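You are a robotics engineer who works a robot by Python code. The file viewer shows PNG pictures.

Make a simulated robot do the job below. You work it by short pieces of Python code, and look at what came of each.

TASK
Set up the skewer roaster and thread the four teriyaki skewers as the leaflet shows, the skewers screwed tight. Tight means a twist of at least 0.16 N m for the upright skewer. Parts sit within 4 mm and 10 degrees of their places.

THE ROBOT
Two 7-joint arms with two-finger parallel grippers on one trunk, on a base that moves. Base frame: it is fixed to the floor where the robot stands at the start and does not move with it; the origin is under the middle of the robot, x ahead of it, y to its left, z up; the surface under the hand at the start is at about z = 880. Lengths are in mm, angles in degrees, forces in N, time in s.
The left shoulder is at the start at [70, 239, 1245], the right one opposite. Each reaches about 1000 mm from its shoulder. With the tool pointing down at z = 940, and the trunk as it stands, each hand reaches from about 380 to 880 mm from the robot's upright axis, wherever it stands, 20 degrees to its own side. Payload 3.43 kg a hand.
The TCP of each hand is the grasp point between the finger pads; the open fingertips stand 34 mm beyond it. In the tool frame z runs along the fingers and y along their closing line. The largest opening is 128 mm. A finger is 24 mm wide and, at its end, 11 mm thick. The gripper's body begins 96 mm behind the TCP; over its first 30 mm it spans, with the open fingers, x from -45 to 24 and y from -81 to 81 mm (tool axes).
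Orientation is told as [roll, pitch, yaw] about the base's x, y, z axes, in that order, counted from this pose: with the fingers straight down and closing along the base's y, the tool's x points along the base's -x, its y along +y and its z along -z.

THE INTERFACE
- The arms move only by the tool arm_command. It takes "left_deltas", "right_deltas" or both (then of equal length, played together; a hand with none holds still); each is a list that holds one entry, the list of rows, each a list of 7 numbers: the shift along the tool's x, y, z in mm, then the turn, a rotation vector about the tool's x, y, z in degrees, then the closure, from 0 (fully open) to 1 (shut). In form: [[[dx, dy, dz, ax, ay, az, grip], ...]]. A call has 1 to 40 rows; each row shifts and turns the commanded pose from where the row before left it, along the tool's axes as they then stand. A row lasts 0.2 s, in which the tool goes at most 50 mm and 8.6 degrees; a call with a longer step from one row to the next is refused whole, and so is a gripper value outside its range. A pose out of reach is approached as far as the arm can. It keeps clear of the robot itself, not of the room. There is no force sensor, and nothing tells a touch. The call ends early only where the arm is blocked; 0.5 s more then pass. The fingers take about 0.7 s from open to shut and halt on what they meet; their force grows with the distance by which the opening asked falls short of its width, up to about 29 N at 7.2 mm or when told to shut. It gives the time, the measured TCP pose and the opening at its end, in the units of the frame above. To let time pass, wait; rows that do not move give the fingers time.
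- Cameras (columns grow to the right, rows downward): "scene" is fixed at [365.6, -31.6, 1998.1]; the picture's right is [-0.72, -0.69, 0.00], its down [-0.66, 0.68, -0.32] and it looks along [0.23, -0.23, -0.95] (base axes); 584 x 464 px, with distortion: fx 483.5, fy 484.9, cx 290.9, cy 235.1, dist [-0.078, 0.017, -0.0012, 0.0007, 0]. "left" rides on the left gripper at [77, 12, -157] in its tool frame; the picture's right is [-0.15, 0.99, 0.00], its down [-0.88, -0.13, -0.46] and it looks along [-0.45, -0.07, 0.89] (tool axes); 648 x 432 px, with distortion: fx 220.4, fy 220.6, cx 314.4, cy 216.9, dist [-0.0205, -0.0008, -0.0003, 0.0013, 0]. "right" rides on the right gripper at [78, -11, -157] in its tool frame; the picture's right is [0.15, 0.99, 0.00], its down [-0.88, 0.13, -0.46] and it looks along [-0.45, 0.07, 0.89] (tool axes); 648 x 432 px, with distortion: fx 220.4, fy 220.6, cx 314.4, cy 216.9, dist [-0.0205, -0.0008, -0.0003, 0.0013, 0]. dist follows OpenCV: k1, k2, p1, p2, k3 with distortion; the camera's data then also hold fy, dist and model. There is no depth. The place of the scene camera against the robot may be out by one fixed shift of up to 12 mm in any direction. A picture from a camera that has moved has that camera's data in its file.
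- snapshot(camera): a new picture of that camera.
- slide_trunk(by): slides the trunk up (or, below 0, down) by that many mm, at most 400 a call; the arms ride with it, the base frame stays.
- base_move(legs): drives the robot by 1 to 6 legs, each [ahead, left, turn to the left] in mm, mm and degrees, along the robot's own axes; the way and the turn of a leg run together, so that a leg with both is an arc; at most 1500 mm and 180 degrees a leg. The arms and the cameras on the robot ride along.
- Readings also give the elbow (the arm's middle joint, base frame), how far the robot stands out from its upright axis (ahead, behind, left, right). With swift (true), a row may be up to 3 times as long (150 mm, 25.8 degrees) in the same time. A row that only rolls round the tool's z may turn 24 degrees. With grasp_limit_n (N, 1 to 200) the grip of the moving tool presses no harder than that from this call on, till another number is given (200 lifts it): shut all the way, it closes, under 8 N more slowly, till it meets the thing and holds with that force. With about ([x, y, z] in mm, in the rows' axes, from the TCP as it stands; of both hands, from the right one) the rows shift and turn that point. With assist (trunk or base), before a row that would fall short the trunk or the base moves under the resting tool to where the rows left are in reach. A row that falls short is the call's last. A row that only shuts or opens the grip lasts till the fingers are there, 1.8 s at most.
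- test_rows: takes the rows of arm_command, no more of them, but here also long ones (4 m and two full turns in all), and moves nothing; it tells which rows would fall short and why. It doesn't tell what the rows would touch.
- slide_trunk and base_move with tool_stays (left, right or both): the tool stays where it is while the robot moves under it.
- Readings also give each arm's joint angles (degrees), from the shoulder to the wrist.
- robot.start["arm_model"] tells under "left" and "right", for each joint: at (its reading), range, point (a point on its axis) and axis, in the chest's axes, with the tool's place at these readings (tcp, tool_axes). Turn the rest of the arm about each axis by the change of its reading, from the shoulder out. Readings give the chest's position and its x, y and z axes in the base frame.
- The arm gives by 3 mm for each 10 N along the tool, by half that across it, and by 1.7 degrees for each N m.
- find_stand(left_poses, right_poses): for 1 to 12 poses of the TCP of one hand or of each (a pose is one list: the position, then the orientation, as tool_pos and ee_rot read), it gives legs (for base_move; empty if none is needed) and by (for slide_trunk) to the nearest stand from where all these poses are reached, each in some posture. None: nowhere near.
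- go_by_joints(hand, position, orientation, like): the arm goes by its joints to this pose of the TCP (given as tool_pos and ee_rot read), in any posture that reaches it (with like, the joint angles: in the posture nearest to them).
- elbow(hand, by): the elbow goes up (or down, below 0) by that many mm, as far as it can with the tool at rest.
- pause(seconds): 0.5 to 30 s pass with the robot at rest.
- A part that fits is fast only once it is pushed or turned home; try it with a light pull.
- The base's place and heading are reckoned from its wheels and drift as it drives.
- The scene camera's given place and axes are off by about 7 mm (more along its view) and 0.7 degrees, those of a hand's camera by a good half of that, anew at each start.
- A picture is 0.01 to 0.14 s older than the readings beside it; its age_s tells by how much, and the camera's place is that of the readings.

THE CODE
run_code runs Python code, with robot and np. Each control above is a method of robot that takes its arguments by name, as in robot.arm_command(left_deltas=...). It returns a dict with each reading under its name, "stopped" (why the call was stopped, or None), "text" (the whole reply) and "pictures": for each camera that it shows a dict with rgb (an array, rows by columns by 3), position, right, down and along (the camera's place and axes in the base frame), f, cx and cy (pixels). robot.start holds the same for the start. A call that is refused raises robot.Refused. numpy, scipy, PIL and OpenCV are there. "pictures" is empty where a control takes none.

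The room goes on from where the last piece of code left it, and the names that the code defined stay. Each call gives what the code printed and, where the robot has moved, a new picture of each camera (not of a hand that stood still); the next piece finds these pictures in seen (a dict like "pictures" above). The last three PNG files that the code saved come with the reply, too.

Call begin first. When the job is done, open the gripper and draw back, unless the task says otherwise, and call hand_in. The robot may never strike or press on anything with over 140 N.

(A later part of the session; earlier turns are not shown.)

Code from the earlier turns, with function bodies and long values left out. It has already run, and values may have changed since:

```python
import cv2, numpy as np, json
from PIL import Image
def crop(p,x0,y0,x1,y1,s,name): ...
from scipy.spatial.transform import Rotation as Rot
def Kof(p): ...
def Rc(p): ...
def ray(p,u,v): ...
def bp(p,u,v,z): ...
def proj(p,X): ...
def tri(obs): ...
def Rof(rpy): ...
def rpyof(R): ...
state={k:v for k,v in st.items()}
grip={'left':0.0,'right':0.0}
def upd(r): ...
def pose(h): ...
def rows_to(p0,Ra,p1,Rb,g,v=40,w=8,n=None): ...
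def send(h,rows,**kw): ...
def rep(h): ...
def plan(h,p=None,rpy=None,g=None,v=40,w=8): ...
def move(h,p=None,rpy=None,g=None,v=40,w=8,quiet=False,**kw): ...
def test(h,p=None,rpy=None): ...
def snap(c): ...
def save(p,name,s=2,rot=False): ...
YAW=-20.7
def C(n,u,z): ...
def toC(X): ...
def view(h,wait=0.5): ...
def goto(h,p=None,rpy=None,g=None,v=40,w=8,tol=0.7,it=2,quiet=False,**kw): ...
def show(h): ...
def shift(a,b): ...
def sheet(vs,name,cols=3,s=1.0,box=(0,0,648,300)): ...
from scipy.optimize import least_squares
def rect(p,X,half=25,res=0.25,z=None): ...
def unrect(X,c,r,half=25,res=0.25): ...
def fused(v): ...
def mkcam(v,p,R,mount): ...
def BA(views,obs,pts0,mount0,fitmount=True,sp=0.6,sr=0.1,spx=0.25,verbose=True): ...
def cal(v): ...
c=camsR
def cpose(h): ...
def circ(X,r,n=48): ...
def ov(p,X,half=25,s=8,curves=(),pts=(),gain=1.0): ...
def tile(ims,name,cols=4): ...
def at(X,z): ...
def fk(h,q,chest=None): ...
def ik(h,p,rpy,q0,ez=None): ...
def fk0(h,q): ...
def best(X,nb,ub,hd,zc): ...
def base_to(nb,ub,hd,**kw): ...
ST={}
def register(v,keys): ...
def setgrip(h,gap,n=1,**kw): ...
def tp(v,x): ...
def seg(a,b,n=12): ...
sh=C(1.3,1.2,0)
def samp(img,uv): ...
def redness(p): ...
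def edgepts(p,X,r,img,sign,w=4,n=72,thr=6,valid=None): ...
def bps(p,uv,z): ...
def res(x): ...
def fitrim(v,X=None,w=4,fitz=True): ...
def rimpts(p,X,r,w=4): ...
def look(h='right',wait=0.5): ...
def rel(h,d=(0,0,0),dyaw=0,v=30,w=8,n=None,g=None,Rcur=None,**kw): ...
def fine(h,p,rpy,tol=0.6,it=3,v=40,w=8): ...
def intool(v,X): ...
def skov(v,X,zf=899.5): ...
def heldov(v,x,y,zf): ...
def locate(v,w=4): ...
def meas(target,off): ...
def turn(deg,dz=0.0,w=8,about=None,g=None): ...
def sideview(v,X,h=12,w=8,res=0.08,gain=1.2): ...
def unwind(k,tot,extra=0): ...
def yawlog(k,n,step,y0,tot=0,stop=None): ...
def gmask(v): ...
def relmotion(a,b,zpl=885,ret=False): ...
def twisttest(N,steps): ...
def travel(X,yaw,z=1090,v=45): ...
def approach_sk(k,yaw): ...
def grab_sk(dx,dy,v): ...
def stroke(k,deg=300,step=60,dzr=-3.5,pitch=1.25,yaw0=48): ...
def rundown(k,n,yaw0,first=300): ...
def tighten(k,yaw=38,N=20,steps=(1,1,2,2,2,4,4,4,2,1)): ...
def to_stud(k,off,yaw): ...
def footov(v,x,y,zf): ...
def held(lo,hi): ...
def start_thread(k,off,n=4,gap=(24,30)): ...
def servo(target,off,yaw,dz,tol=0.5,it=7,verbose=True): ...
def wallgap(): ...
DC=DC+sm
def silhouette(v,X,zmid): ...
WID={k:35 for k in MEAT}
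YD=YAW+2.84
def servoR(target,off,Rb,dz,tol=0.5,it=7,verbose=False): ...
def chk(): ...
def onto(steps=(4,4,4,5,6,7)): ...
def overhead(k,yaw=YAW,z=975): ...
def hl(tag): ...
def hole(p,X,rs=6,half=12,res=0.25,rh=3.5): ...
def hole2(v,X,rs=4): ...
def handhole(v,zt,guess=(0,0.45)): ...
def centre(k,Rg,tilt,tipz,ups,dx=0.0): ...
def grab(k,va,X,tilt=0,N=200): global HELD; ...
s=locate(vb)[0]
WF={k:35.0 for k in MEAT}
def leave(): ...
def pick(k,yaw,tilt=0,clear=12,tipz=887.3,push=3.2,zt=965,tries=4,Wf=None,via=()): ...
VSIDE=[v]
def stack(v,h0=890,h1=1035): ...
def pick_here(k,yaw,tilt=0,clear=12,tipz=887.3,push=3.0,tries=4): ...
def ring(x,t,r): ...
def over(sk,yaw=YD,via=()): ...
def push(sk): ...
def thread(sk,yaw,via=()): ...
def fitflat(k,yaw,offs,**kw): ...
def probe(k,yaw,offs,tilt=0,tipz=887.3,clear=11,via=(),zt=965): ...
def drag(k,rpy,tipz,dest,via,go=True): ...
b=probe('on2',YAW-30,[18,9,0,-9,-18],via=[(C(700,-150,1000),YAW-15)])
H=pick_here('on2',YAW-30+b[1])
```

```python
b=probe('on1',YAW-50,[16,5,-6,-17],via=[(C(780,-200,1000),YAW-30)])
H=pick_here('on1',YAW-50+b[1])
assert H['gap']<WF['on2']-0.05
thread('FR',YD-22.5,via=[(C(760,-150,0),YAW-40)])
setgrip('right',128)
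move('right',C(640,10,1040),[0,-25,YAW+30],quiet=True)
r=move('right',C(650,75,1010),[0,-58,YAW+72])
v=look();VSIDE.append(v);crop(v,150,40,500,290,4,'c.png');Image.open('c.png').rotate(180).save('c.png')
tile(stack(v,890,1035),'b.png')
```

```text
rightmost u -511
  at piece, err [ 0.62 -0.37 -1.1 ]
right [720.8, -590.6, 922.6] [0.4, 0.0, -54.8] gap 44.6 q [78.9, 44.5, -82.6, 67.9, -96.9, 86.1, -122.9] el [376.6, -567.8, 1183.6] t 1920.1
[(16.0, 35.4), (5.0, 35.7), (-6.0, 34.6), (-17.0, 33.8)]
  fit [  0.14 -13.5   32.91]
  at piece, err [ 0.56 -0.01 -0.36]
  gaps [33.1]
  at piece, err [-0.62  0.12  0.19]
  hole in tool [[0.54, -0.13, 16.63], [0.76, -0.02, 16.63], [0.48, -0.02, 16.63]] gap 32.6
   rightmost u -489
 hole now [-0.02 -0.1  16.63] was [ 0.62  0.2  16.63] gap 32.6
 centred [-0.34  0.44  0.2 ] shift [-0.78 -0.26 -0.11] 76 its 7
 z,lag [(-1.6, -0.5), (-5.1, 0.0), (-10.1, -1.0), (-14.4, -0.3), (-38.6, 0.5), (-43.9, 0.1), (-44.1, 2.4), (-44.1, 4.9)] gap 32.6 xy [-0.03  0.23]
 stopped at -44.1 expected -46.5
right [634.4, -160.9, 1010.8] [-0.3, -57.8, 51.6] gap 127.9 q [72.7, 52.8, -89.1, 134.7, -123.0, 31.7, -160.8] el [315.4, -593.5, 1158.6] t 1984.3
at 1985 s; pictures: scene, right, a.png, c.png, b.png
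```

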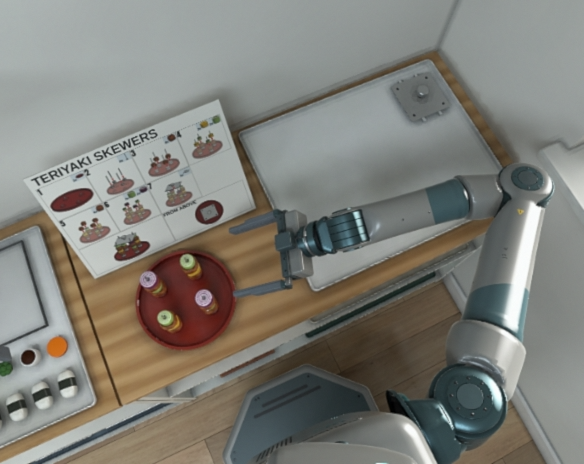

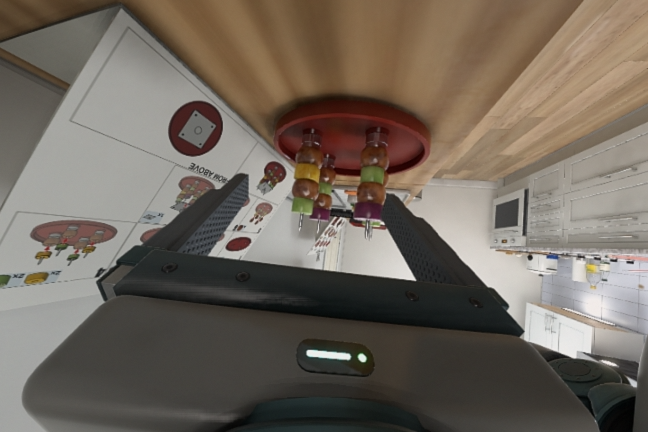

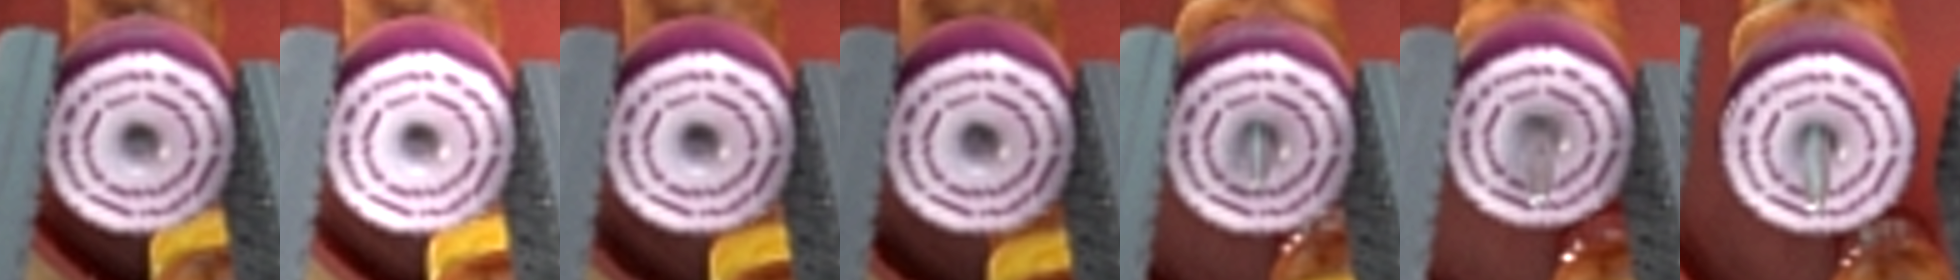

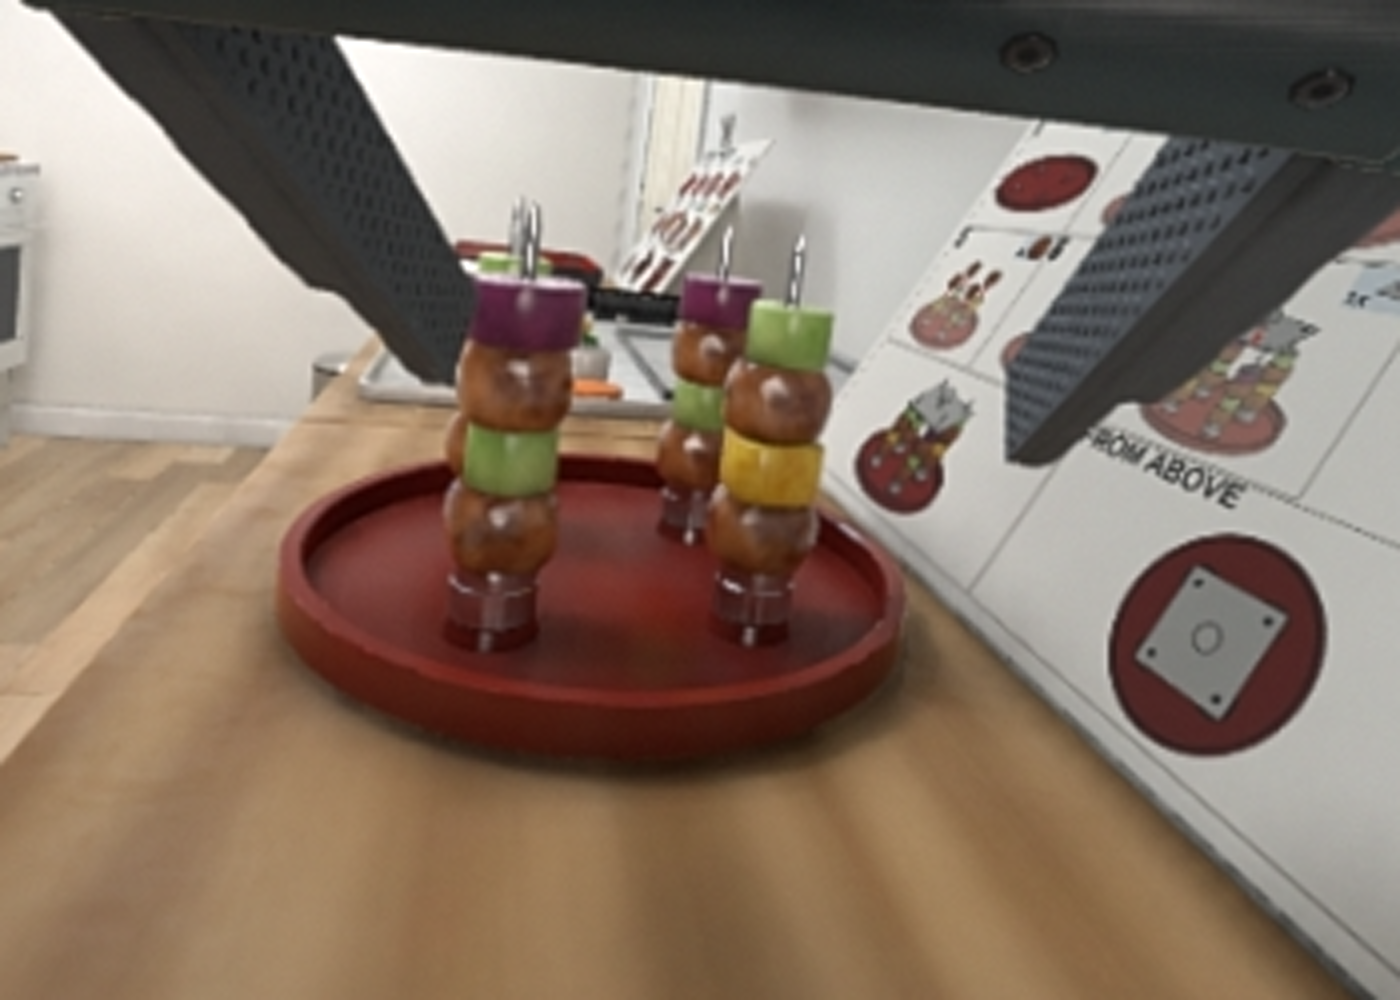

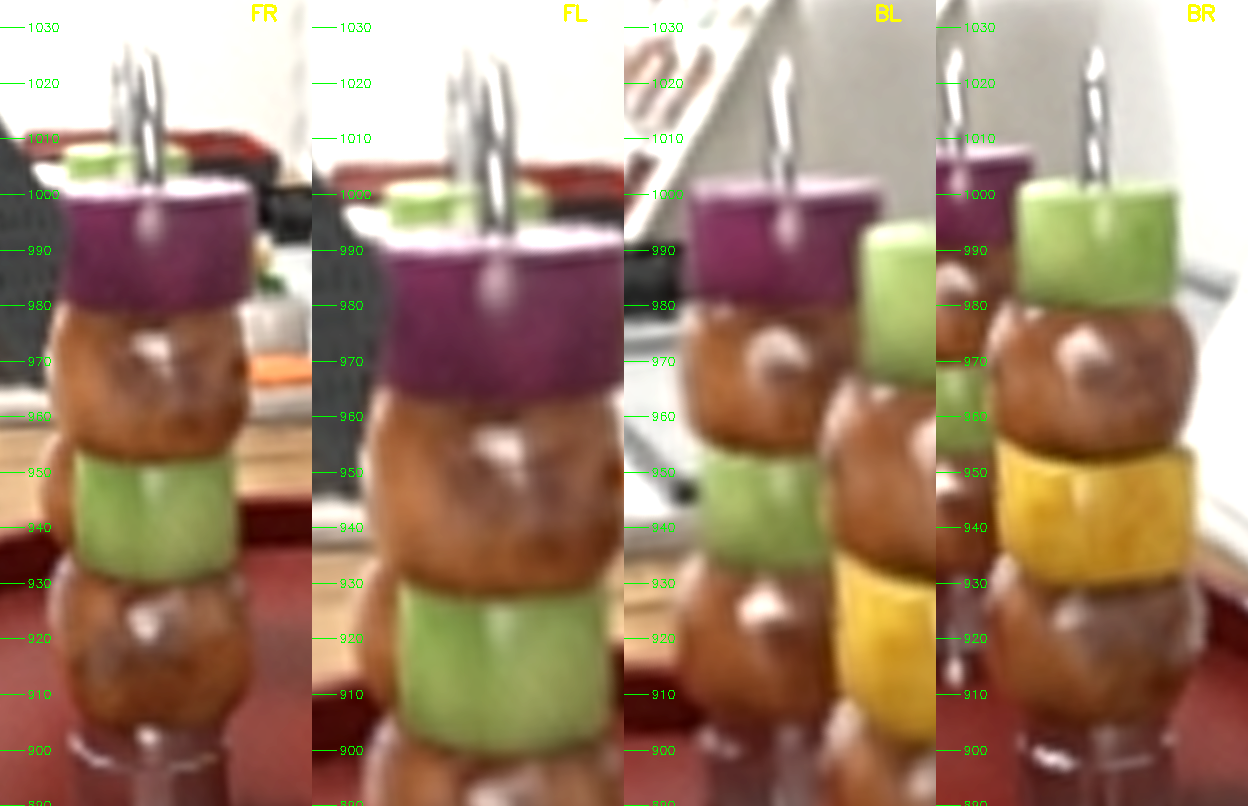

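```python
move('right',C(640,10,1040),[0,-25,YAW+30],quiet=True)
move('right',C(720,-150,1020),[0,0,YAW-30],quiet=True)
move('right',C(830,-420,1010),[0,0,YAW-50]);wallgap()
VC=[look()]
test('right',C(902,-530,945),[0,0,YAW-50])
test('right',C(902,-530,990),[0,0,YAW-50])
test('right',C(902,-530,990),[0,-15,YAW-35])
tile([rect(x,C(902,-530,895)-(sh if i else 0),80,0.3) for i,x in enumerate([VC[0],c[3],c[5],c[9],c[8],c[0]])],'a.png',3)
```

```text
right [628.1, -687.8, 1009.2] [0.4, -0.3, -70.9] gap 127.9 q [86.6, 57.8, -82.3, 71.6, -93.3, 93.5, -116.3] el [291.7, -608.7, 1223.6] t 1991.6
   rightmost u -541
right hand would fall short: row 4 (row 4: the arm is stretched; short by 17.0 mm and 0.0 degrees; no clear posture reaches the last pose from here; it does with the base 100.0 mm ahead and 0.0 to the left; it does with the tool turned by [-13.0, -27.0, 0.0] degrees about the base axes; with assist the robot looks for a place from which the rows are in reach)
right hand would fall short: row 4 (row 4: the arm is stretched; short by 14.0 mm and 0.0 degrees; no clear posture reaches the last pose from here; it does with the base 100.0 mm ahead and 0.0 to the left; it does with the tool turned by [-13.0, -27.0, 0.0] degrees about the base axes; with assist the robot looks for a place from which the rows are in reach)
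every row is in reach
at 1992 s; pictures: scene, right, a.png
```

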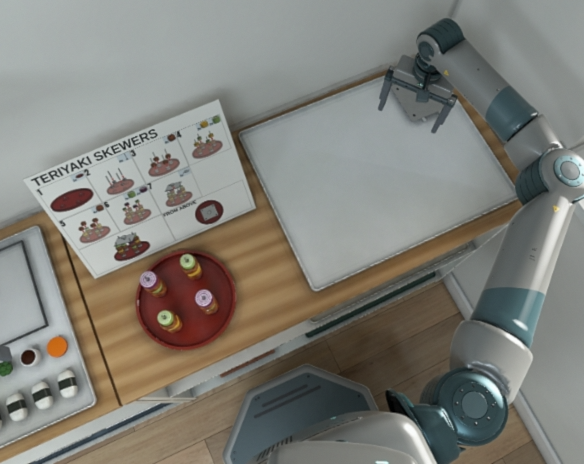

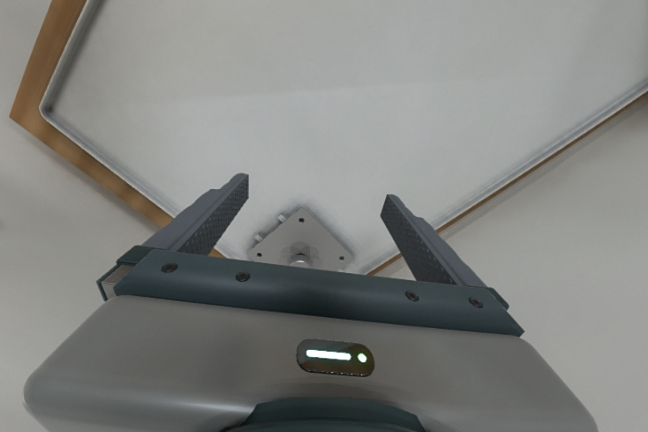

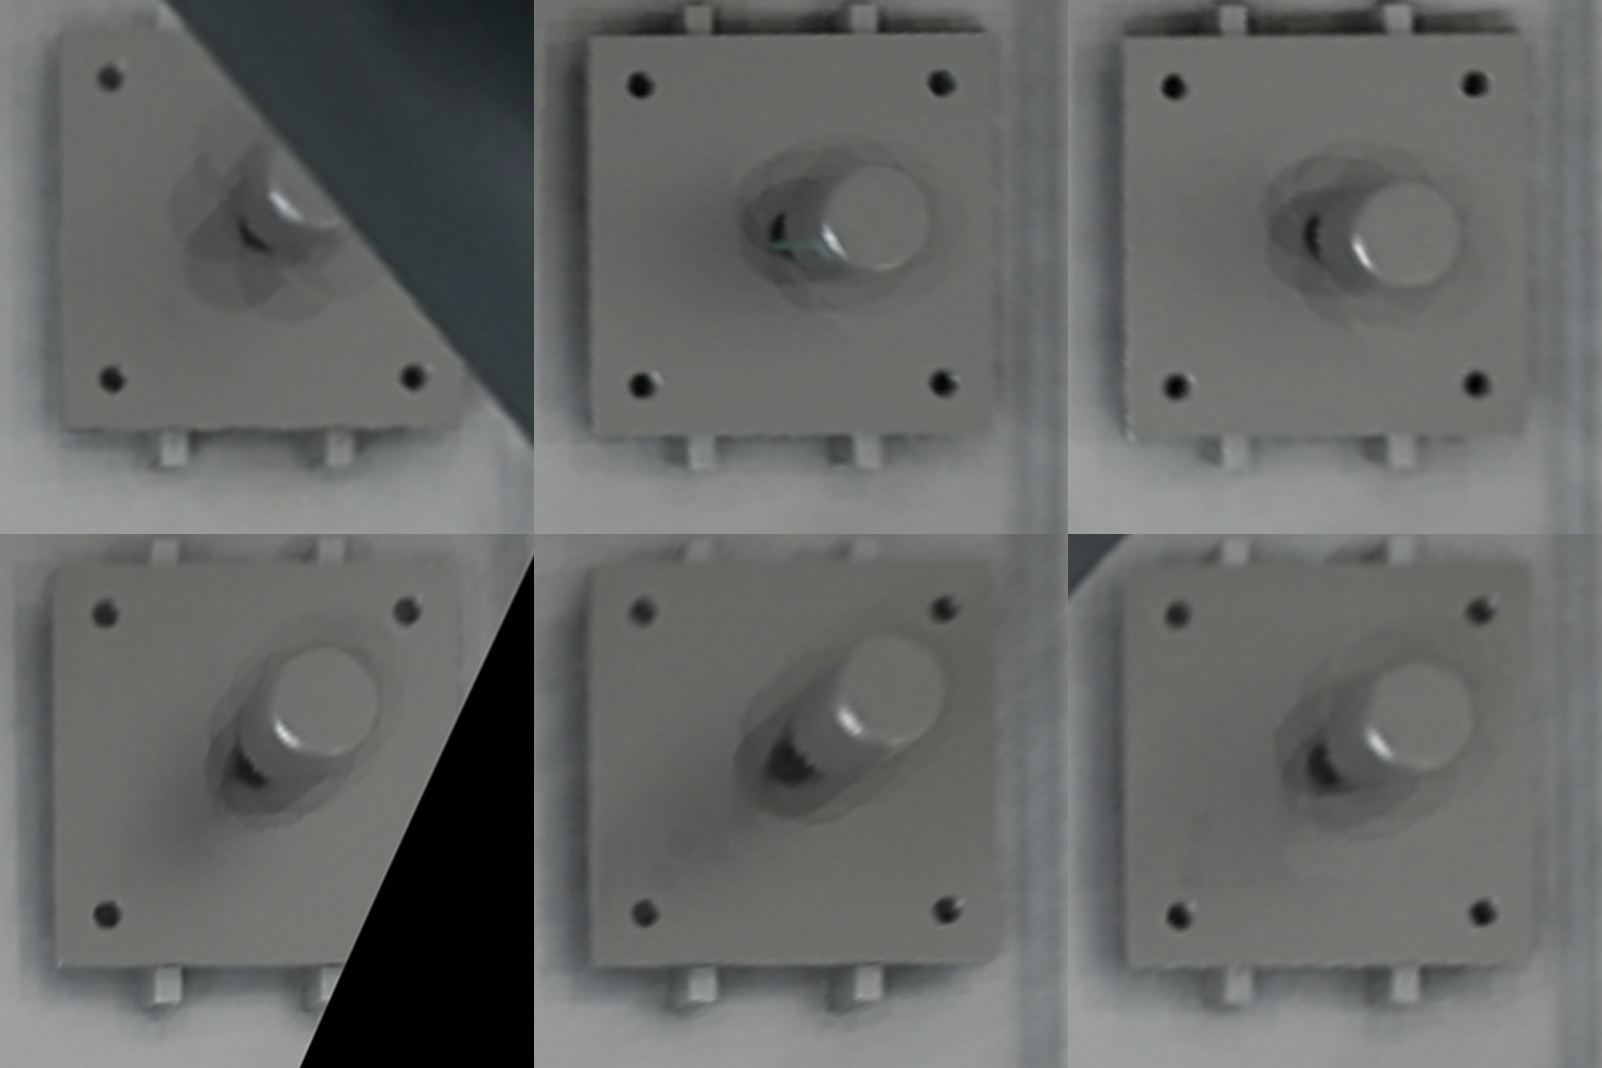

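```python
cv_=[c[3],c[5],c[9],c[8],c[0]];X0=C(902,-530,895)-sh
CH={}
for nm,(a,b_) in dict(BL=(106,86),BR=(407,84),FL=(108,385),FR=(409,384)).items():
    X=unrect(X0,a,b_,80,0.3)
    for it in range(2):
        ob=[(x,*hole(x,X,rs=5 if it==0 else 2,res=0.125)[0]) for x in cv_ if not(x is c[9] and nm=='FR')]
        X,e=tri(ob)
    CH[nm]=X+sh;print(nm,toC(CH[nm]),np.round(e,2))
print([round(np.linalg.norm(CH[a]-CH[b_]),2) for a,b_ in [('BL','BR'),('BR','FR'),('FR','FL'),('FL','BL')]])
kp=[(879-534,215),(1407-1068,234),(325,701-534),(891-534,688-534),(1420-1068,715-534)]
X,e=tri([(x,*proj(x,unrect(X0,*p,80,0.3))[0]) for x,p in zip(cv_,kp)]);KN=X+sh;print('knob top',toC(KN),np.round(e,2),toC(np.mean(list(CH.values()),0)))
Xc=np.mean(list(CH.values()),0)-sh
tile([ov(x,at(Xc,KN[2]-10),30,9,[circ(at(Xc,KN[2]),15),circ(at(Xc,KN[2]-16),15),circ(at(Xc,Xc[2]),6)],[],1.5) for x in (c[9],c[8],c[7])],'a.png')
print([round(np.linalg.norm(ST[a]-ST[b_]),2) for a,b_ in [('BL','BR'),('BR','FR'),('FR','FL'),('FL','BL')]])
```

```text
BL [ 955.45 -479.56  898.57] [0.31 0.2  0.11 0.12 0.41]
BR [ 956.25 -568.91  898.6 ] [0.29 0.29 0.13 0.14 0.53]
FL [ 866.25 -480.35  898.25] [0.41 0.14 0.01 0.22 0.35]
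FR [ 867.   -569.46  898.66] [0.45 0.32 0.06 0.73]
[np.float64(89.35), np.float64(89.25), np.float64(89.12), np.float64(89.2)]
knob top [ 911.68 -525.1   926.48] [0.46 0.44 0.25 0.17 0.29] [ 911.24 -524.57  898.52]
[np.float64(88.9), np.float64(88.6), np.float64(88.71), np.float64(88.78)]
at 1992 s; pictures: a.png
```

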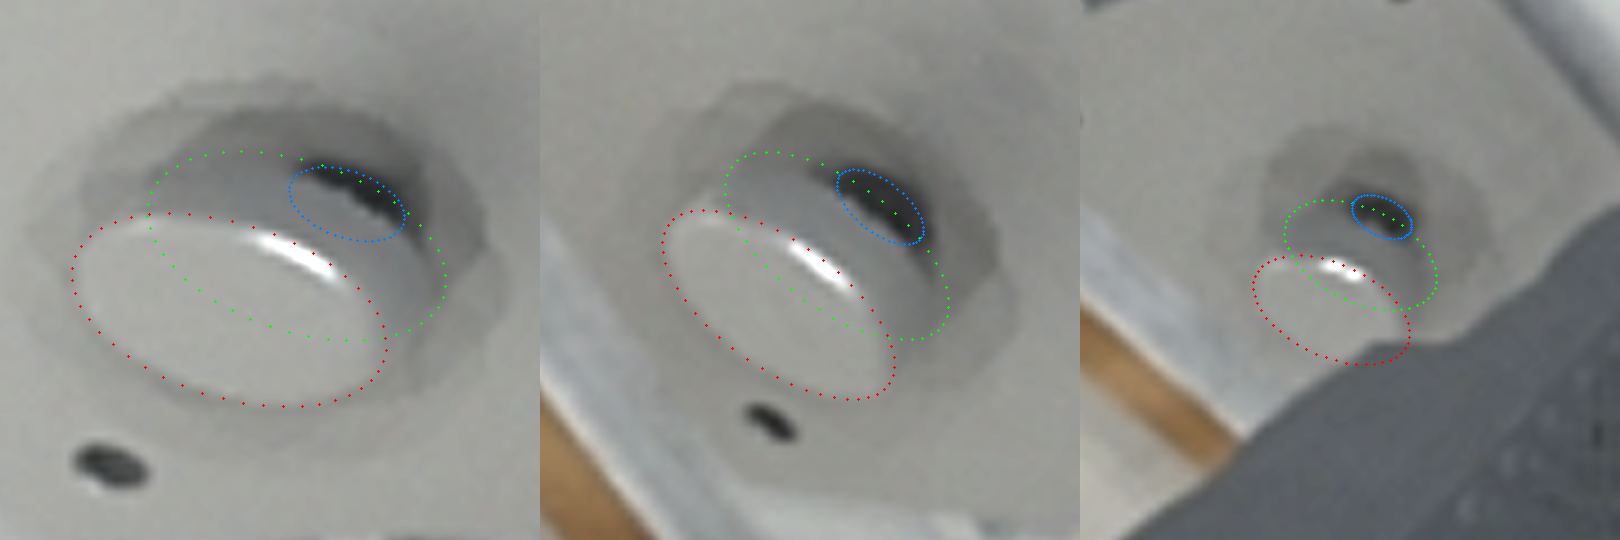

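```python
setgrip('right',46)
move('right',C(860,-230,1010),[0,0,YAW-45]);wallgap()
move('left',C(620,680,1180),[0,0,YAW],quiet=True)
base_to(165,10,0);wallgap()
KC=np.mean(list(CH.values()),0)
test('right',at(KC,985),[0,0,YAW-60])
move('right',at(KC,985),[0,0,YAW-60],v=30);wallgap()
v=look();tile([rect(v,KC,80,0.3),cv2.resize(v['rgb'][60:300,200:440],(534,534),interpolation=cv2.INTER_CUBIC)],'a.png')
```

```text
right [723.4, -518.0, 1011.4] [0.2, -0.2, -65.8] gap 46.2 q [86.3, 44.3, -82.5, 80.5, -93.7, 94.1, -99.1] el [383.4, -572.3, 1225.5] t 1995.1
   rightmost u -477
None [158.4, -46.3, -20.5] [164.54  12.68   0.  ] [759.0, 299.0, 729.0, 589.0]
   rightmost u -576
every row is in reach
right [664.3, -814.0, 984.6] [-0.1, 0.0, -80.5] gap 46.2 q [85.7, 42.6, -82.3, 42.4, -95.7, 90.8, -120.5] el [356.5, -665.4, 1224.0] t 2000.2
   rightmost u -583
at 2001 s; pictures: scene, right, left, a.png
```

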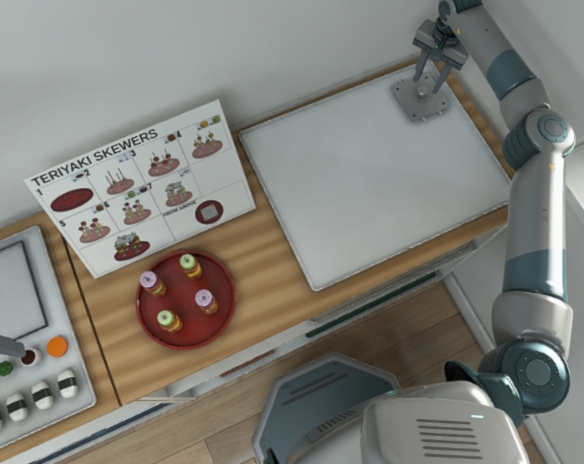

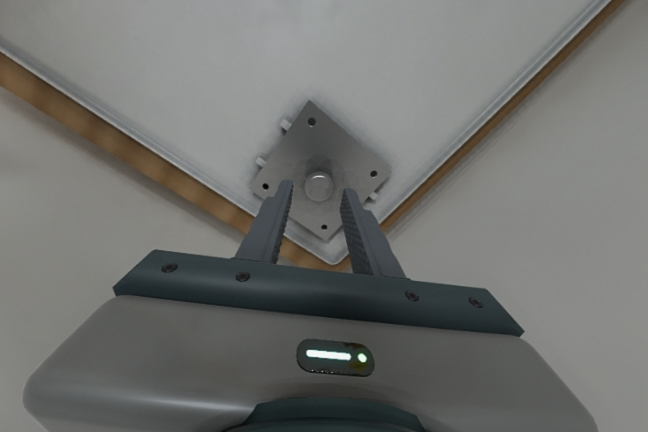

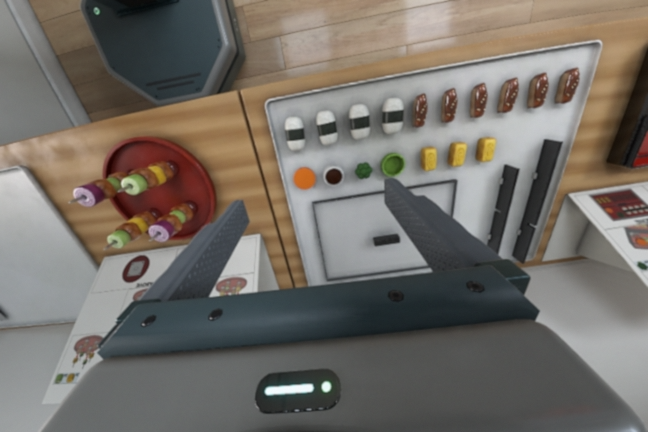

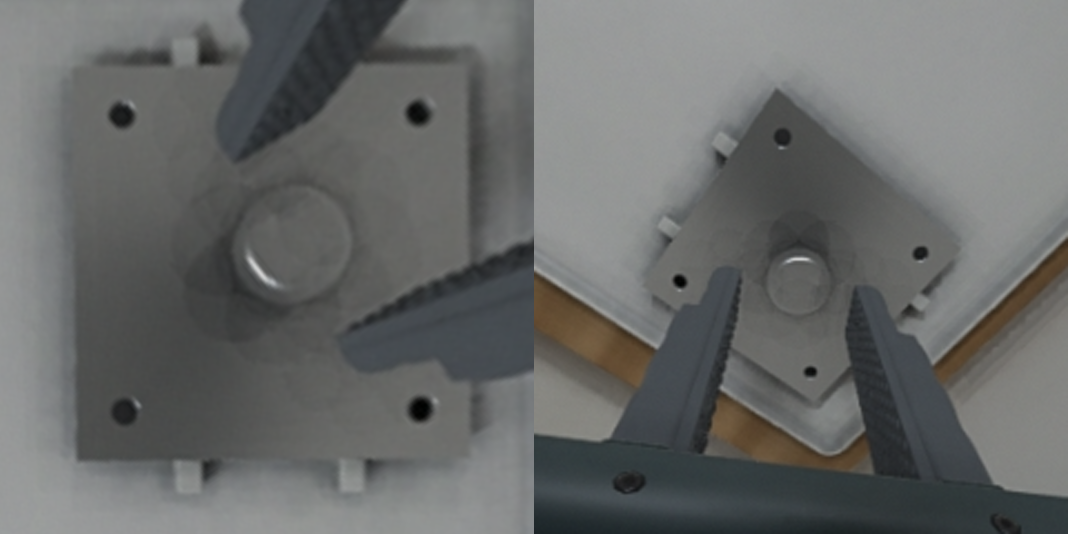

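```python
CAPM=np.array([[1,1,0],[1,-1,0],[-1,-1,0],[-1,1,0]])*44.6
def capfit(v,P,R,rs=4,free=True,skip=()):
    """P,R: guess of the plate (top centre) in the base frame"""
    for it in range(2):
        ob=[]
        for i,m in enumerate(CAPM):
            if i in skip: continue
            h=hole(v,P+R@m,rs=rs if it==0 else 1.5,res=0.125,rh=3.3)
            if h is not None and h[1]>8: ob.append((m,h[0],h[1]))
        def f(x):
            Rn=Rot.from_rotvec(np.radians(x[3:])).as_matrix()@R
            return np.r_[((proj(v,np.array([P+x[:3]+Rn@m for m,_,_ in ob]))-np.array([u for _,u,_ in ob]))/0.15).ravel(),x[2]/(10 if free else 0.5),x[3:5]/(3 if free else 0.1)]
        s=least_squares(f,np.zeros(6));P=P+s.x[:3];R=Rot.from_rotvec(np.radians(s.x[3:])).as_matrix()@R
    return P,R,len(ob),np.round(np.abs(s.fun[:-3]).max()*0.15,2),[round(float(o[2])) for o in ob]
CR=Rot.from_euler('z',YAW+0.5,degrees=True).as_matrix()
KC,CR,n,e,sc=capfit(v,KC,CR,free=False);print(toC(KC),Rot.from_matrix(CR).as_euler('xyz',degrees=True),n,e,sc)
ycap=Rot.from_matrix(CR).as_euler('xyz',degrees=True)[2]
def capcentre(yaw,ups):
    global KC,CR
    Rg=Rof([0,0,yaw])
    for up in ups:
        v=look();KC,CR,n,e,sc=capfit(v,KC,CR,rs=3,free=False)
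        err=KC+[0,0,4+up]-Rg@np.array([0,0.2,34.])-v['tp'];print(up,toC(err),n,e,sc)
        if up==0 and np.linalg.norm(err[:2])<0.7 and abs(err[2])<1 and abs(rpyof(v['tR'])[2]-yaw)<1: break
        send('right',rows_to(v['tp'],v['tR'],v['tp']+err*(1 if np.linalg.norm(err)>2.5 else 0.7),Rg,grip['right'],15,6))
    return v
setgrip('right',42)
v=capcentre(ycap-45,(25,0,0,0,0))
out=[]
for i in range(5):
    if i: turn(9)
    setgrip('right',0,grasp_limit_n=3);upd(robot.pause(seconds=0.8));out.append((-45-9*i,state['right_finger_gap']));setgrip('right',42,grasp_limit_n=200)
print(out);wallgap()
```

```text
[ 912.74 -525.91  897.72] [  0.02   0.01 -20.18] 4 0.08 [70, 76, 86, 39]
25 [  2.27   0.64 -22.98] 4 0.0 [73, 83, 94, 43]
0 [ -0.05  -0.01 -25.27] 4 0.0 [70, 79, 95, 43]
0 [-0.04 -0.72  0.55] 4 0.08 [69, 76, 98, 43]
0 [ 0.87  0.05 -0.1 ] 4 0.09 [68, 72, 93, 42]
0 [ 0.24  0.07 -0.29] 4 0.09 [67, 71, 92, 40]
[(-45, 29.6), (-54, 29.9), (-63, 29.7), (-72, 29.8), (-81, 29.4)]
   rightmost u -577
at 2027 s; pictures: scene, right
```

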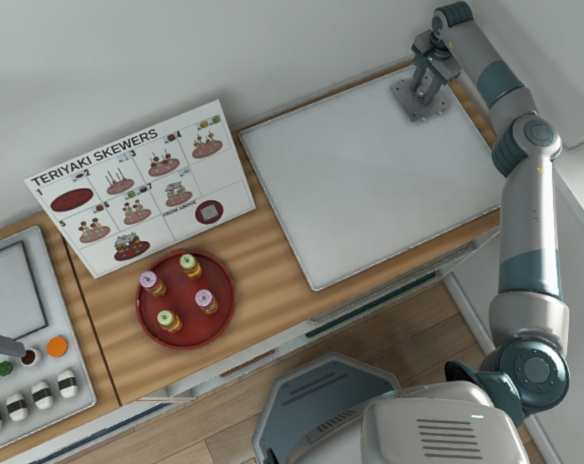

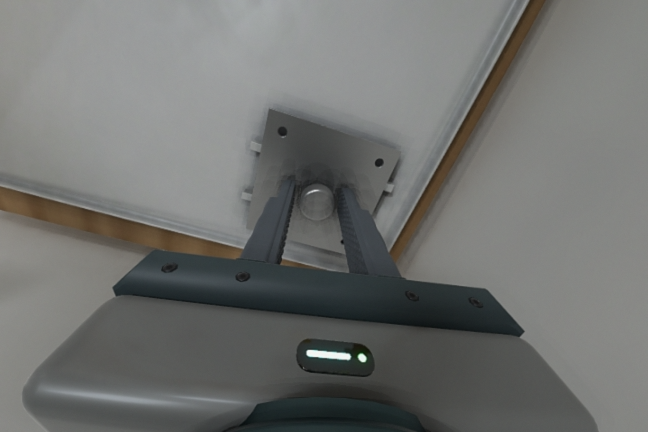

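```python
turn(-36)
va=capcentre(ycap-45,(0,0,0,0,0))
setgrip('right',0,grasp_limit_n=200);v0=look();rep('right')
def capin(v,G):
    P,R,n,e,sc=capfit(v,tp(v,G[0]),v['tR']@G[1],rs=4)
    G=(intool(v,P),v['tR'].T@R);print('  cap in tool',G[0],'cap rpy',Rot.from_matrix(R).as_euler('xyz',degrees=True),n,e,sc,'gap',state['right_finger_gap']);return G
G=(intool(va,KC),va['tR'].T@CR)
Ga=capin(va,G);G0_=capin(v0,G)
rel('right',[0,0,6],v=3);v1=look();G1_=capin(v1,G0_)
rel('right',[0,0,10],v=5);v1=look();G1_=capin(v1,G1_)
```

```text
0 [-0.24  0.75 -0.42] 4 0.09 [68, 70, 92, 42]
0 [ 0.21 -0.29  0.44] 4 0.1 [74, 77, 100, 44]
right [668.0, -814.9, 935.4] [0.1, -0.2, -65.1] gap 29.0 q [81.7, 41.3, -82.5, 40.1, -95.6, 86.2, -137.1] el [362.6, -654.0, 1197.5] t 2031.2
  cap in tool [-0.1   0.16 37.49] cap rpy [ -0.19  -0.08 -20.25] 4 0.05 [74, 77, 100, 44] gap 29.0
  cap in tool [-0.02  0.31 37.46] cap rpy [ -0.08   0.03 -20.22] 4 0.09 [67, 67, 89, 39] gap 29.0
  cap in tool [ 0.05  0.32 37.27] cap rpy [ -0.14  -0.01 -20.25] 4 0.1 [60, 68, 85, 35] gap 29.0
  cap in tool [ 0.31  1.34 35.48] cap rpy [ -0.91   2.5  -21.3 ] 3 0.0 [21, 66, 38] gap 29.0
at 2034 s; pictures: scene, right
```

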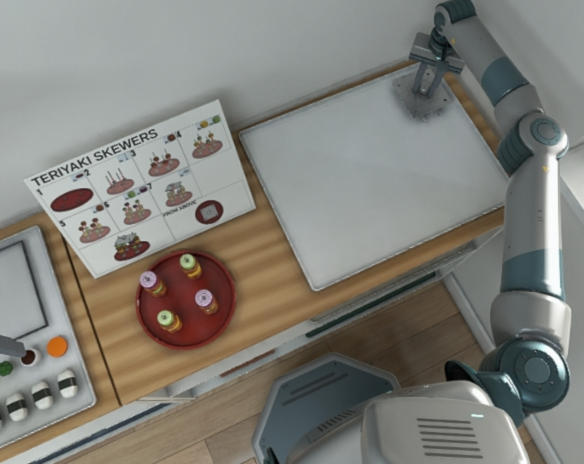

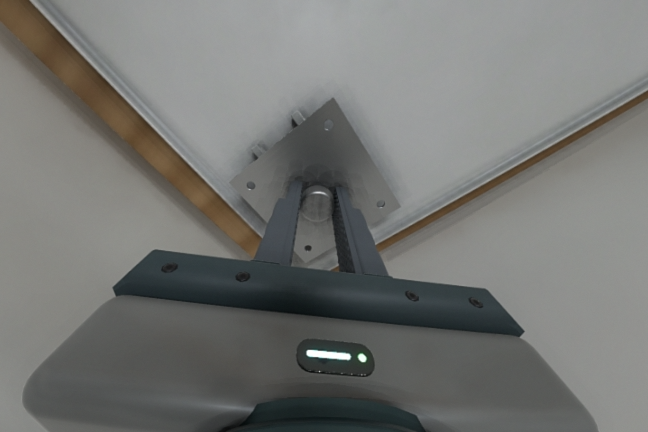

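```python
G=(np.array([0.0,0.3,37.4]),G0_[1])
def capov(v,G):
    P=tp(v,G[0]);R=v['tR']@G[1]
    cs=[P+R@m+(circ([0,0,0],4,14))@R.T for m in CAPM]
    sq=np.array([[1,1,0],[1,-1,0],[-1,-1,0],[-1,1,0],[1,1,0]])*59.5
    cs.append(np.vstack([seg(P+R@sq[i],P+R@sq[i+1],14) for i in range(4)]))
    return ov(v,P+R@np.zeros(3)+v['tR']@np.array([12,0,0]),90,4,cs,[],1.4)
ims=[capov(look(),G)]
yc=rpyof(pose('right')[1])[2]
rel('right',[0,0,6],v=6)
for W in (C(890,-380,957),C(790,-190,957),C(680,10,957)):
    r=move('right',W,[0,0,yc],v=18);held(26,32);wallgap()
    if r['stopped']: break
v=look();ims.append(capov(v,G));tile(ims,'a.png')
```

```text
right [699.0, -668.1, 956.9] [-0.1, -0.2, -65.1] gap 29.0 q [82.2, 42.7, -82.5, 68.7, -96.4, 89.7, -110.1] el [356.6, -659.5, 1199.2] t 2037.6
   rightmost u -567
right [670.5, -457.4, 956.6] [0.2, 0.2, -65.1] gap 29.0 q [81.6, 38.4, -83.9, 98.3, -96.4, 91.3, -76.2] el [379.1, -646.2, 1190.8] t 2040.6
   rightmost u -541
right [637.3, -233.9, 958.1] [0.1, 0.1, -65.1] gap 29.0 q [80.3, 18.5, -85.2, 109.4, -98.3, 94.3, -45.5] el [482.8, -537.1, 1172.7] t 2043.8
   rightmost u -392
at 2044 s; pictures: scene, right, a.png
```

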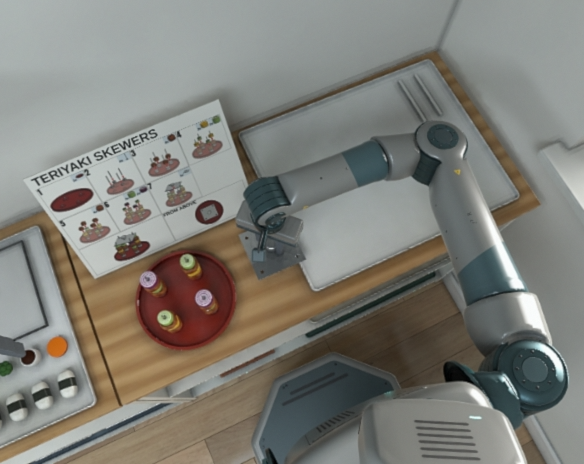

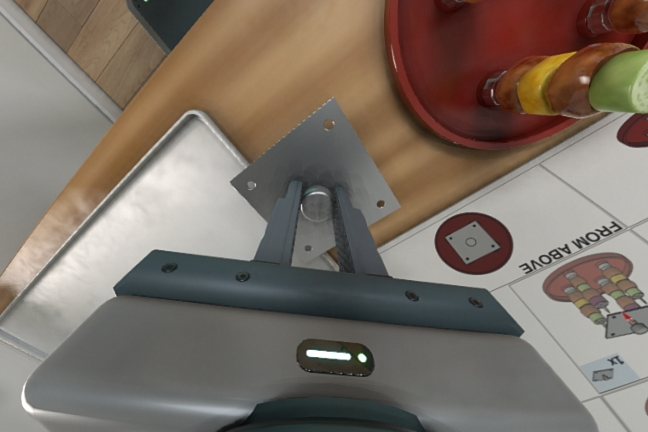

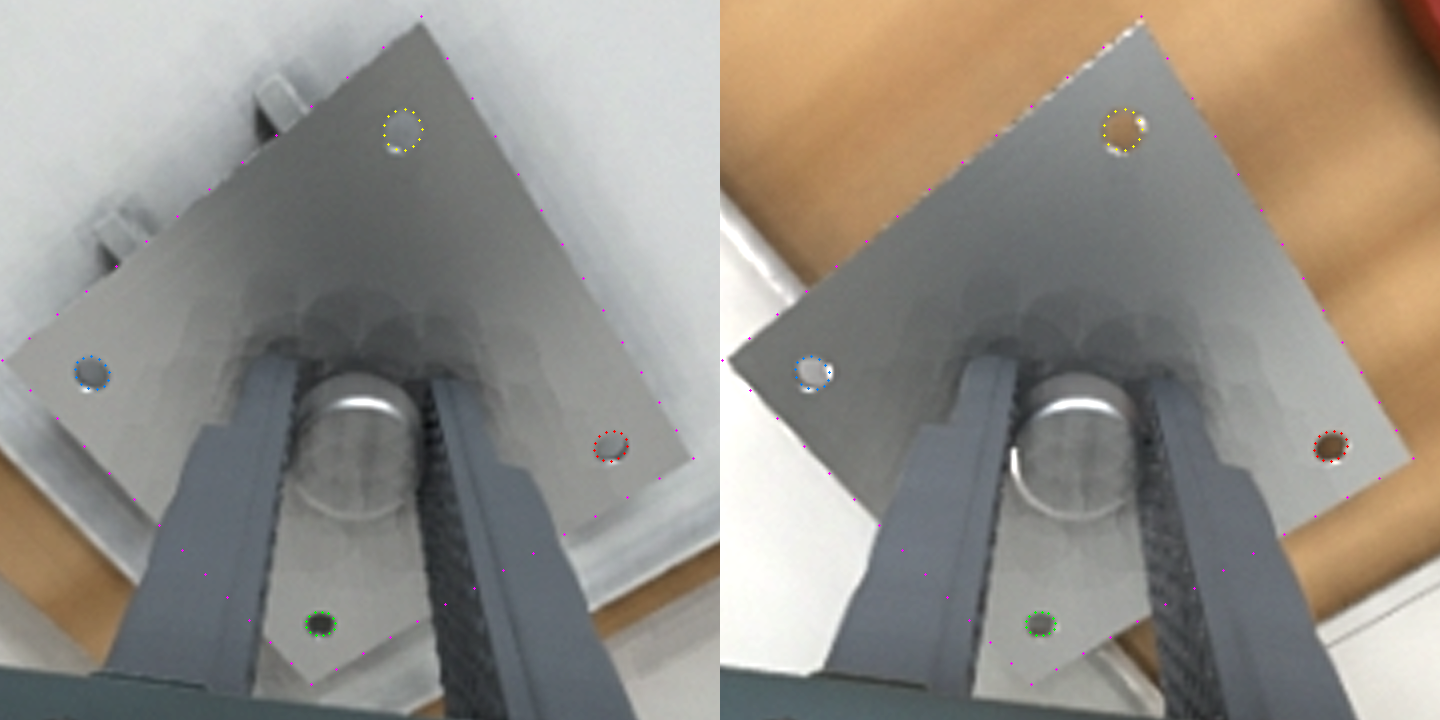

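```python
Rcap=Rot.from_euler('z',YD,degrees=True).as_matrix();Rt=Rcap@G[1].T;print(rpyof(Rt))
move('right',C(680,30,1085),Rt,v=18);held(26,32)
move('right',C(720,130,1085),Rt,v=18);held(26,32)
v=look();X,n,e=fitrim(v,DC,7);X,n,e=fitrim(v,X,2.5);s=X-DC;print(toC(s),n,e)
tile([ov(v,ST[k]+s+[0,0,127],14,12,[circ(ST[k]+s+[0,0,99.7],4,14)],[ST[k]+s+[0,0,127]],1.2) for k in ST],'a.png')
tile([capov(v,G)],'b.png')
```

```text
[  0.16  -0.17 -62.69]
right [648.8, -211.4, 1085.4] [0.0, -0.2, -62.7] gap 29.0 q [92.8, 14.6, -81.3, 106.0, -85.0, 98.4, -46.1] el [504.7, -516.4, 1273.5] t 2046.6
right [719.0, -132.4, 1085.5] [0.2, -0.3, -62.7] gap 0.0 q [93.5, 1.1, -82.5, 87.3, -87.4, 97.6, -51.6] el [545.5, -422.0, 1276.0] t 2048.4
Traceback (most recent call last):
  File "code115", line 4, in <module>
    move('right',C(720,130,1085),Rt,v=18);held(26,32)
                                          ~~~~^^^^^^^
  File "code58", line 4, in held
    if not lo<g<hi: raise RuntimeError('grip lost? gap %s'%g)
                    ^^^^^^^^^^^^^^^^^^^^^^^^^^^^^^^^^^^^^^^^^
RuntimeError: grip lost? gap 0.0
at 2048 s; pictures: scene, right
```

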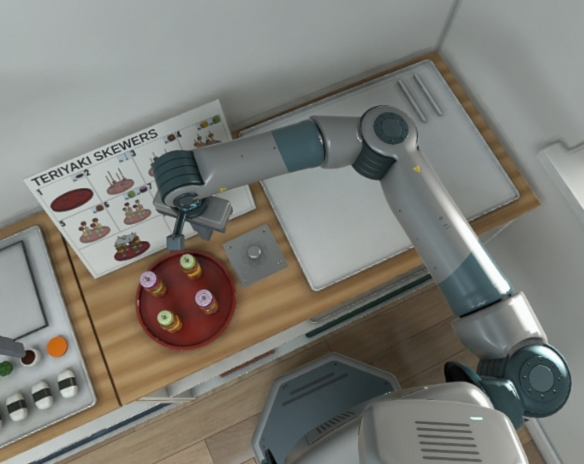

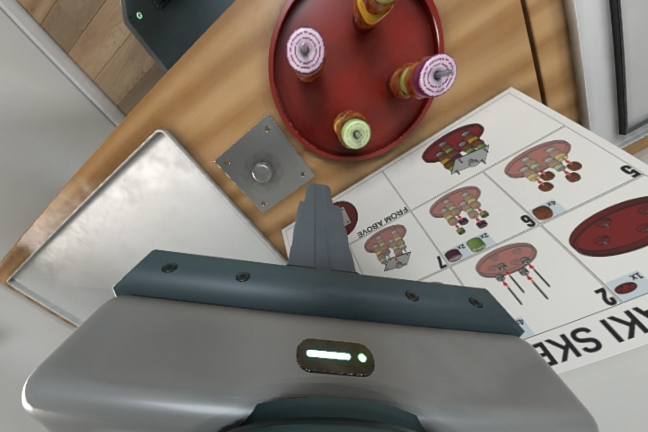

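```python
setgrip('right',44)
v=look();X,n,e=fitrim(v,DC,7);X,n,e=fitrim(v,X,2.5);print(toC(X-DC),n,e)
vcap=v
VD3=[]
for (n_,u_,z_),yaw in [((700,236,1085),YAW),((654,190,1085),YAW-90),((660,230,1085),YAW-45)]:
    move('right',C(n_,u_,z_),[0,0,yaw],quiet=True);VD3.append(look())
SH=[]
for v in VD3:
    X,n,e=fitrim(v,DC,6);X,n,e=fitrim(v,X,2.5);SH.append(X-DC);print(toC(X-DC),n,e)
tile([ov(v,ST[k]+s+[0,0,127],14,10,[circ(ST[k]+s+[0,0,99.7],4,14)],[ST[k]+s+[0,0,127]],1.2) for v,s in zip(VD3,SH) for k in ST],'a.png')
tile([rect(vcap,C(684,55,884),85,0.3)],'b.png')
```

```text
[0.54 0.16 0.68] 50 0.23210353735757394
[0.45 0.35 1.84] 90 0.20516212374822373
[ 0.5  -0.26  1.  ] 78 0.20819789702639468
[-0.25  0.74  0.6 ] 81 0.22968821637923753
at 2058 s; pictures: scene, right, a.png, b.png
```

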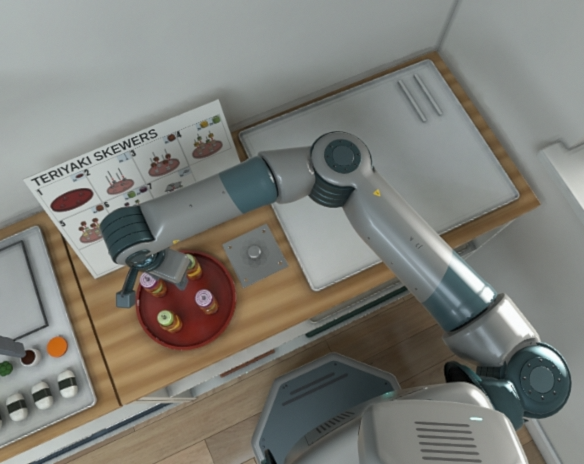

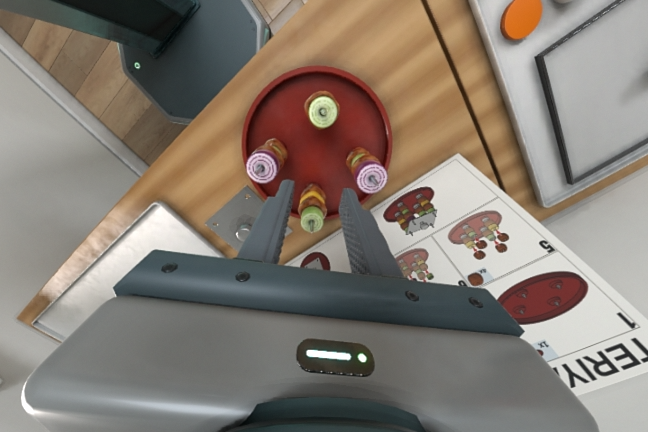

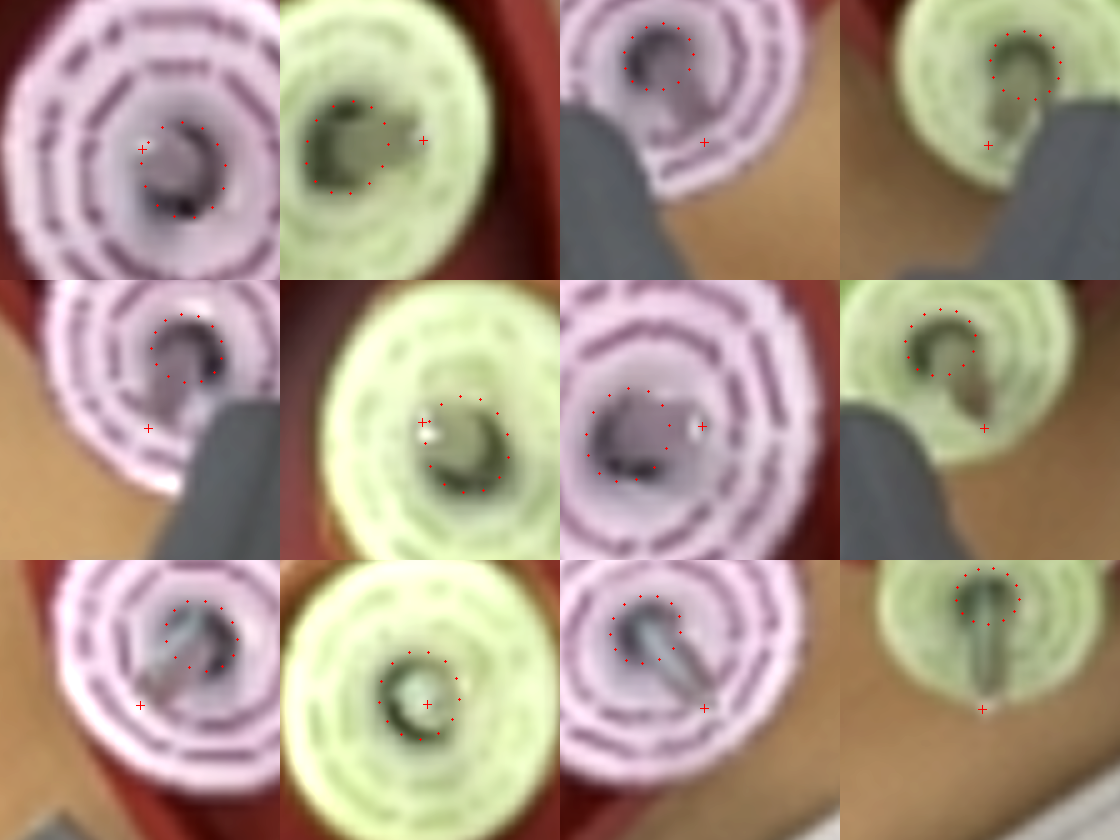

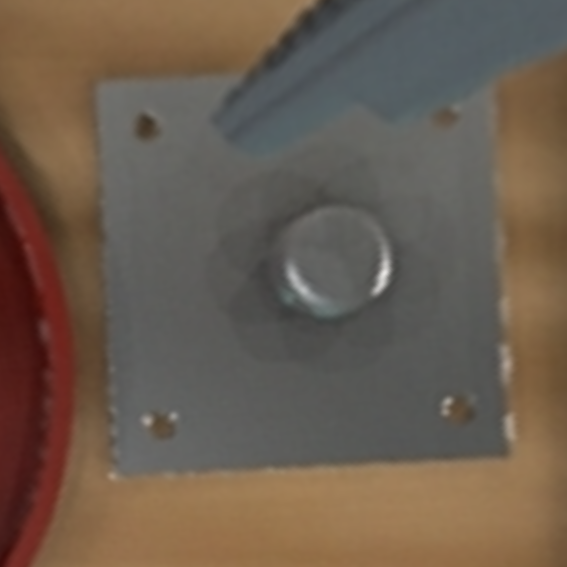

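```python
sm=np.mean(SH,0);sm[2]=0;DC=DC+sm
for k in ST: ST[k]=ST[k]+sm
def holeC(p,X,rs=6,res=0.125,rh=3.3):
    f=p['rgb'].astype(np.float32);g=np.clip(128-2*(f[...,0]-f[...,2]),0,255).astype(np.uint8)
    q=dict(p);q['rgb']=np.dstack([g,g,g]);return hole0(q,X,rs=rs,res=res,rh=rh)
hole0=hole
def capfit(v,P,R,rs=4,free=True,skip=(),det=holeC):
    for it in range(2):
        ob=[]
        for i,m in enumerate(CAPM):
            if i in skip: continue
            h=det(v,P+R@m,rs=rs if it==0 else 1.5,res=0.125,rh=3.3)
            if h is not None and h[1]>8: ob.append((m,h[0],h[1]))
        def f(x):
            Rn=Rot.from_rotvec(np.radians(x[3:])).as_matrix()@R
            return np.r_[((proj(v,np.array([P+x[:3]+Rn@m for m,_,_ in ob]))-np.array([u for _,u,_ in ob]))/0.15).ravel(),x[2]/(10 if free else 0.5),x[3:5]/(3 if free else 0.1)]
        s=least_squares(f,np.zeros(6));P=P+s.x[:3];R=Rot.from_rotvec(np.radians(s.x[3:])).as_matrix()@R
    return P,R,len(ob),np.round(np.abs(s.fun[:-3]).max()*0.15,2),[round(float(o[2])) for o in ob]
KC=C(688.8,49,883.7);CR=Rot.from_euler('z',YAW+3,degrees=True).as_matrix()
move('right',at(KC,1085),[0,0,YD-45],quiet=True)
move('right',at(KC,965),[0,0,YD-45],v=30)
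v=look();KC,CR,n,e,sc=capfit(v,KC,CR,free=False);ycap=Rot.from_matrix(CR).as_euler('xyz',degrees=True)[2];print(toC(KC),ycap,n,e,sc)
def capcentre(yaw,ups,h=2.5):
    global KC,CR
    Rg=Rof([0,0,yaw])
    for up in ups:
        v=look();KC,CR,n,e,sc=capfit(v,KC,CR,rs=3,free=False)
        err=KC+[0,0,h+up]-Rg@np.array([0,0.2,34.])-v['tp'];print(up,toC(err),n,e,sc)
        if up==0 and np.linalg.norm(err[:2])<0.7 and abs(err[2])<1 and abs(rpyof(v['tR'])[2]-yaw)<1: break
        send('right',rows_to(v['tp'],v['tR'],v['tp']+err*(1 if np.linalg.norm(err)>2.5 else 0.7),Rg,grip['right'],12,6))
    else: v=look()
    return v
assert n>=3 and e<0.5
va=capcentre(ycap-45,(6,0,0,0,0,0))
setgrip('right',0,grasp_limit_n=200);v0=look();rep('right')
G=(intool(va,KC),va['tR'].T@CR);G0_=capin(v0,G)
rel('right',[0,0,6],v=3);v1=look();G1_=capin(v1,G0_)
tile([capov(v1,G1_)],'a.png')
```

```text
right [661.3, -195.5, 966.7] [-0.1, 0.0, -62.5] gap 44.4 q [83.9, 12.5, -89.0, 103.2, -95.9, 91.1, -47.6] el [511.1, -499.8, 1203.3] t 2061.0
[688.02  49.28 882.82] -17.863612948419153 4 0.12 [46, 30, 50, 56]
6 [ -0.01  -1.57 -41.68] 4 0.17 [46, 29, 49, 55]
0 [ 1.29  0.32 -5.61] 4 0.09 [44, 28, 50, 60]
0 [-0.76  0.79 -0.18] 4 0.44 [47, 26, 53, 61]
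0 [-0.21  0.08 -0.32] 4 0.08 [47, 26, 57, 64]
right [661.7, -197.5, 918.9] [-0.4, -0.4, -63.0] gap 29.0 q [80.3, 12.4, -91.9, 102.0, -100.3, 88.6, -47.7] el [506.3, -497.1, 1174.6] t 2066.9
  cap in tool [ 0.35  0.45 36.49] cap rpy [ -0.41  -0.27 -17.81] 4 0.0 [49, 26, 59, 63] gap 29.0
  cap in tool [-0.06  0.73 36.38] cap rpy [ -1.52  -0.65 -17.95] 4 0.18 [34, 18, 31, 29] gap 29.0
at 2068 s; pictures: scene, right, a.png
```

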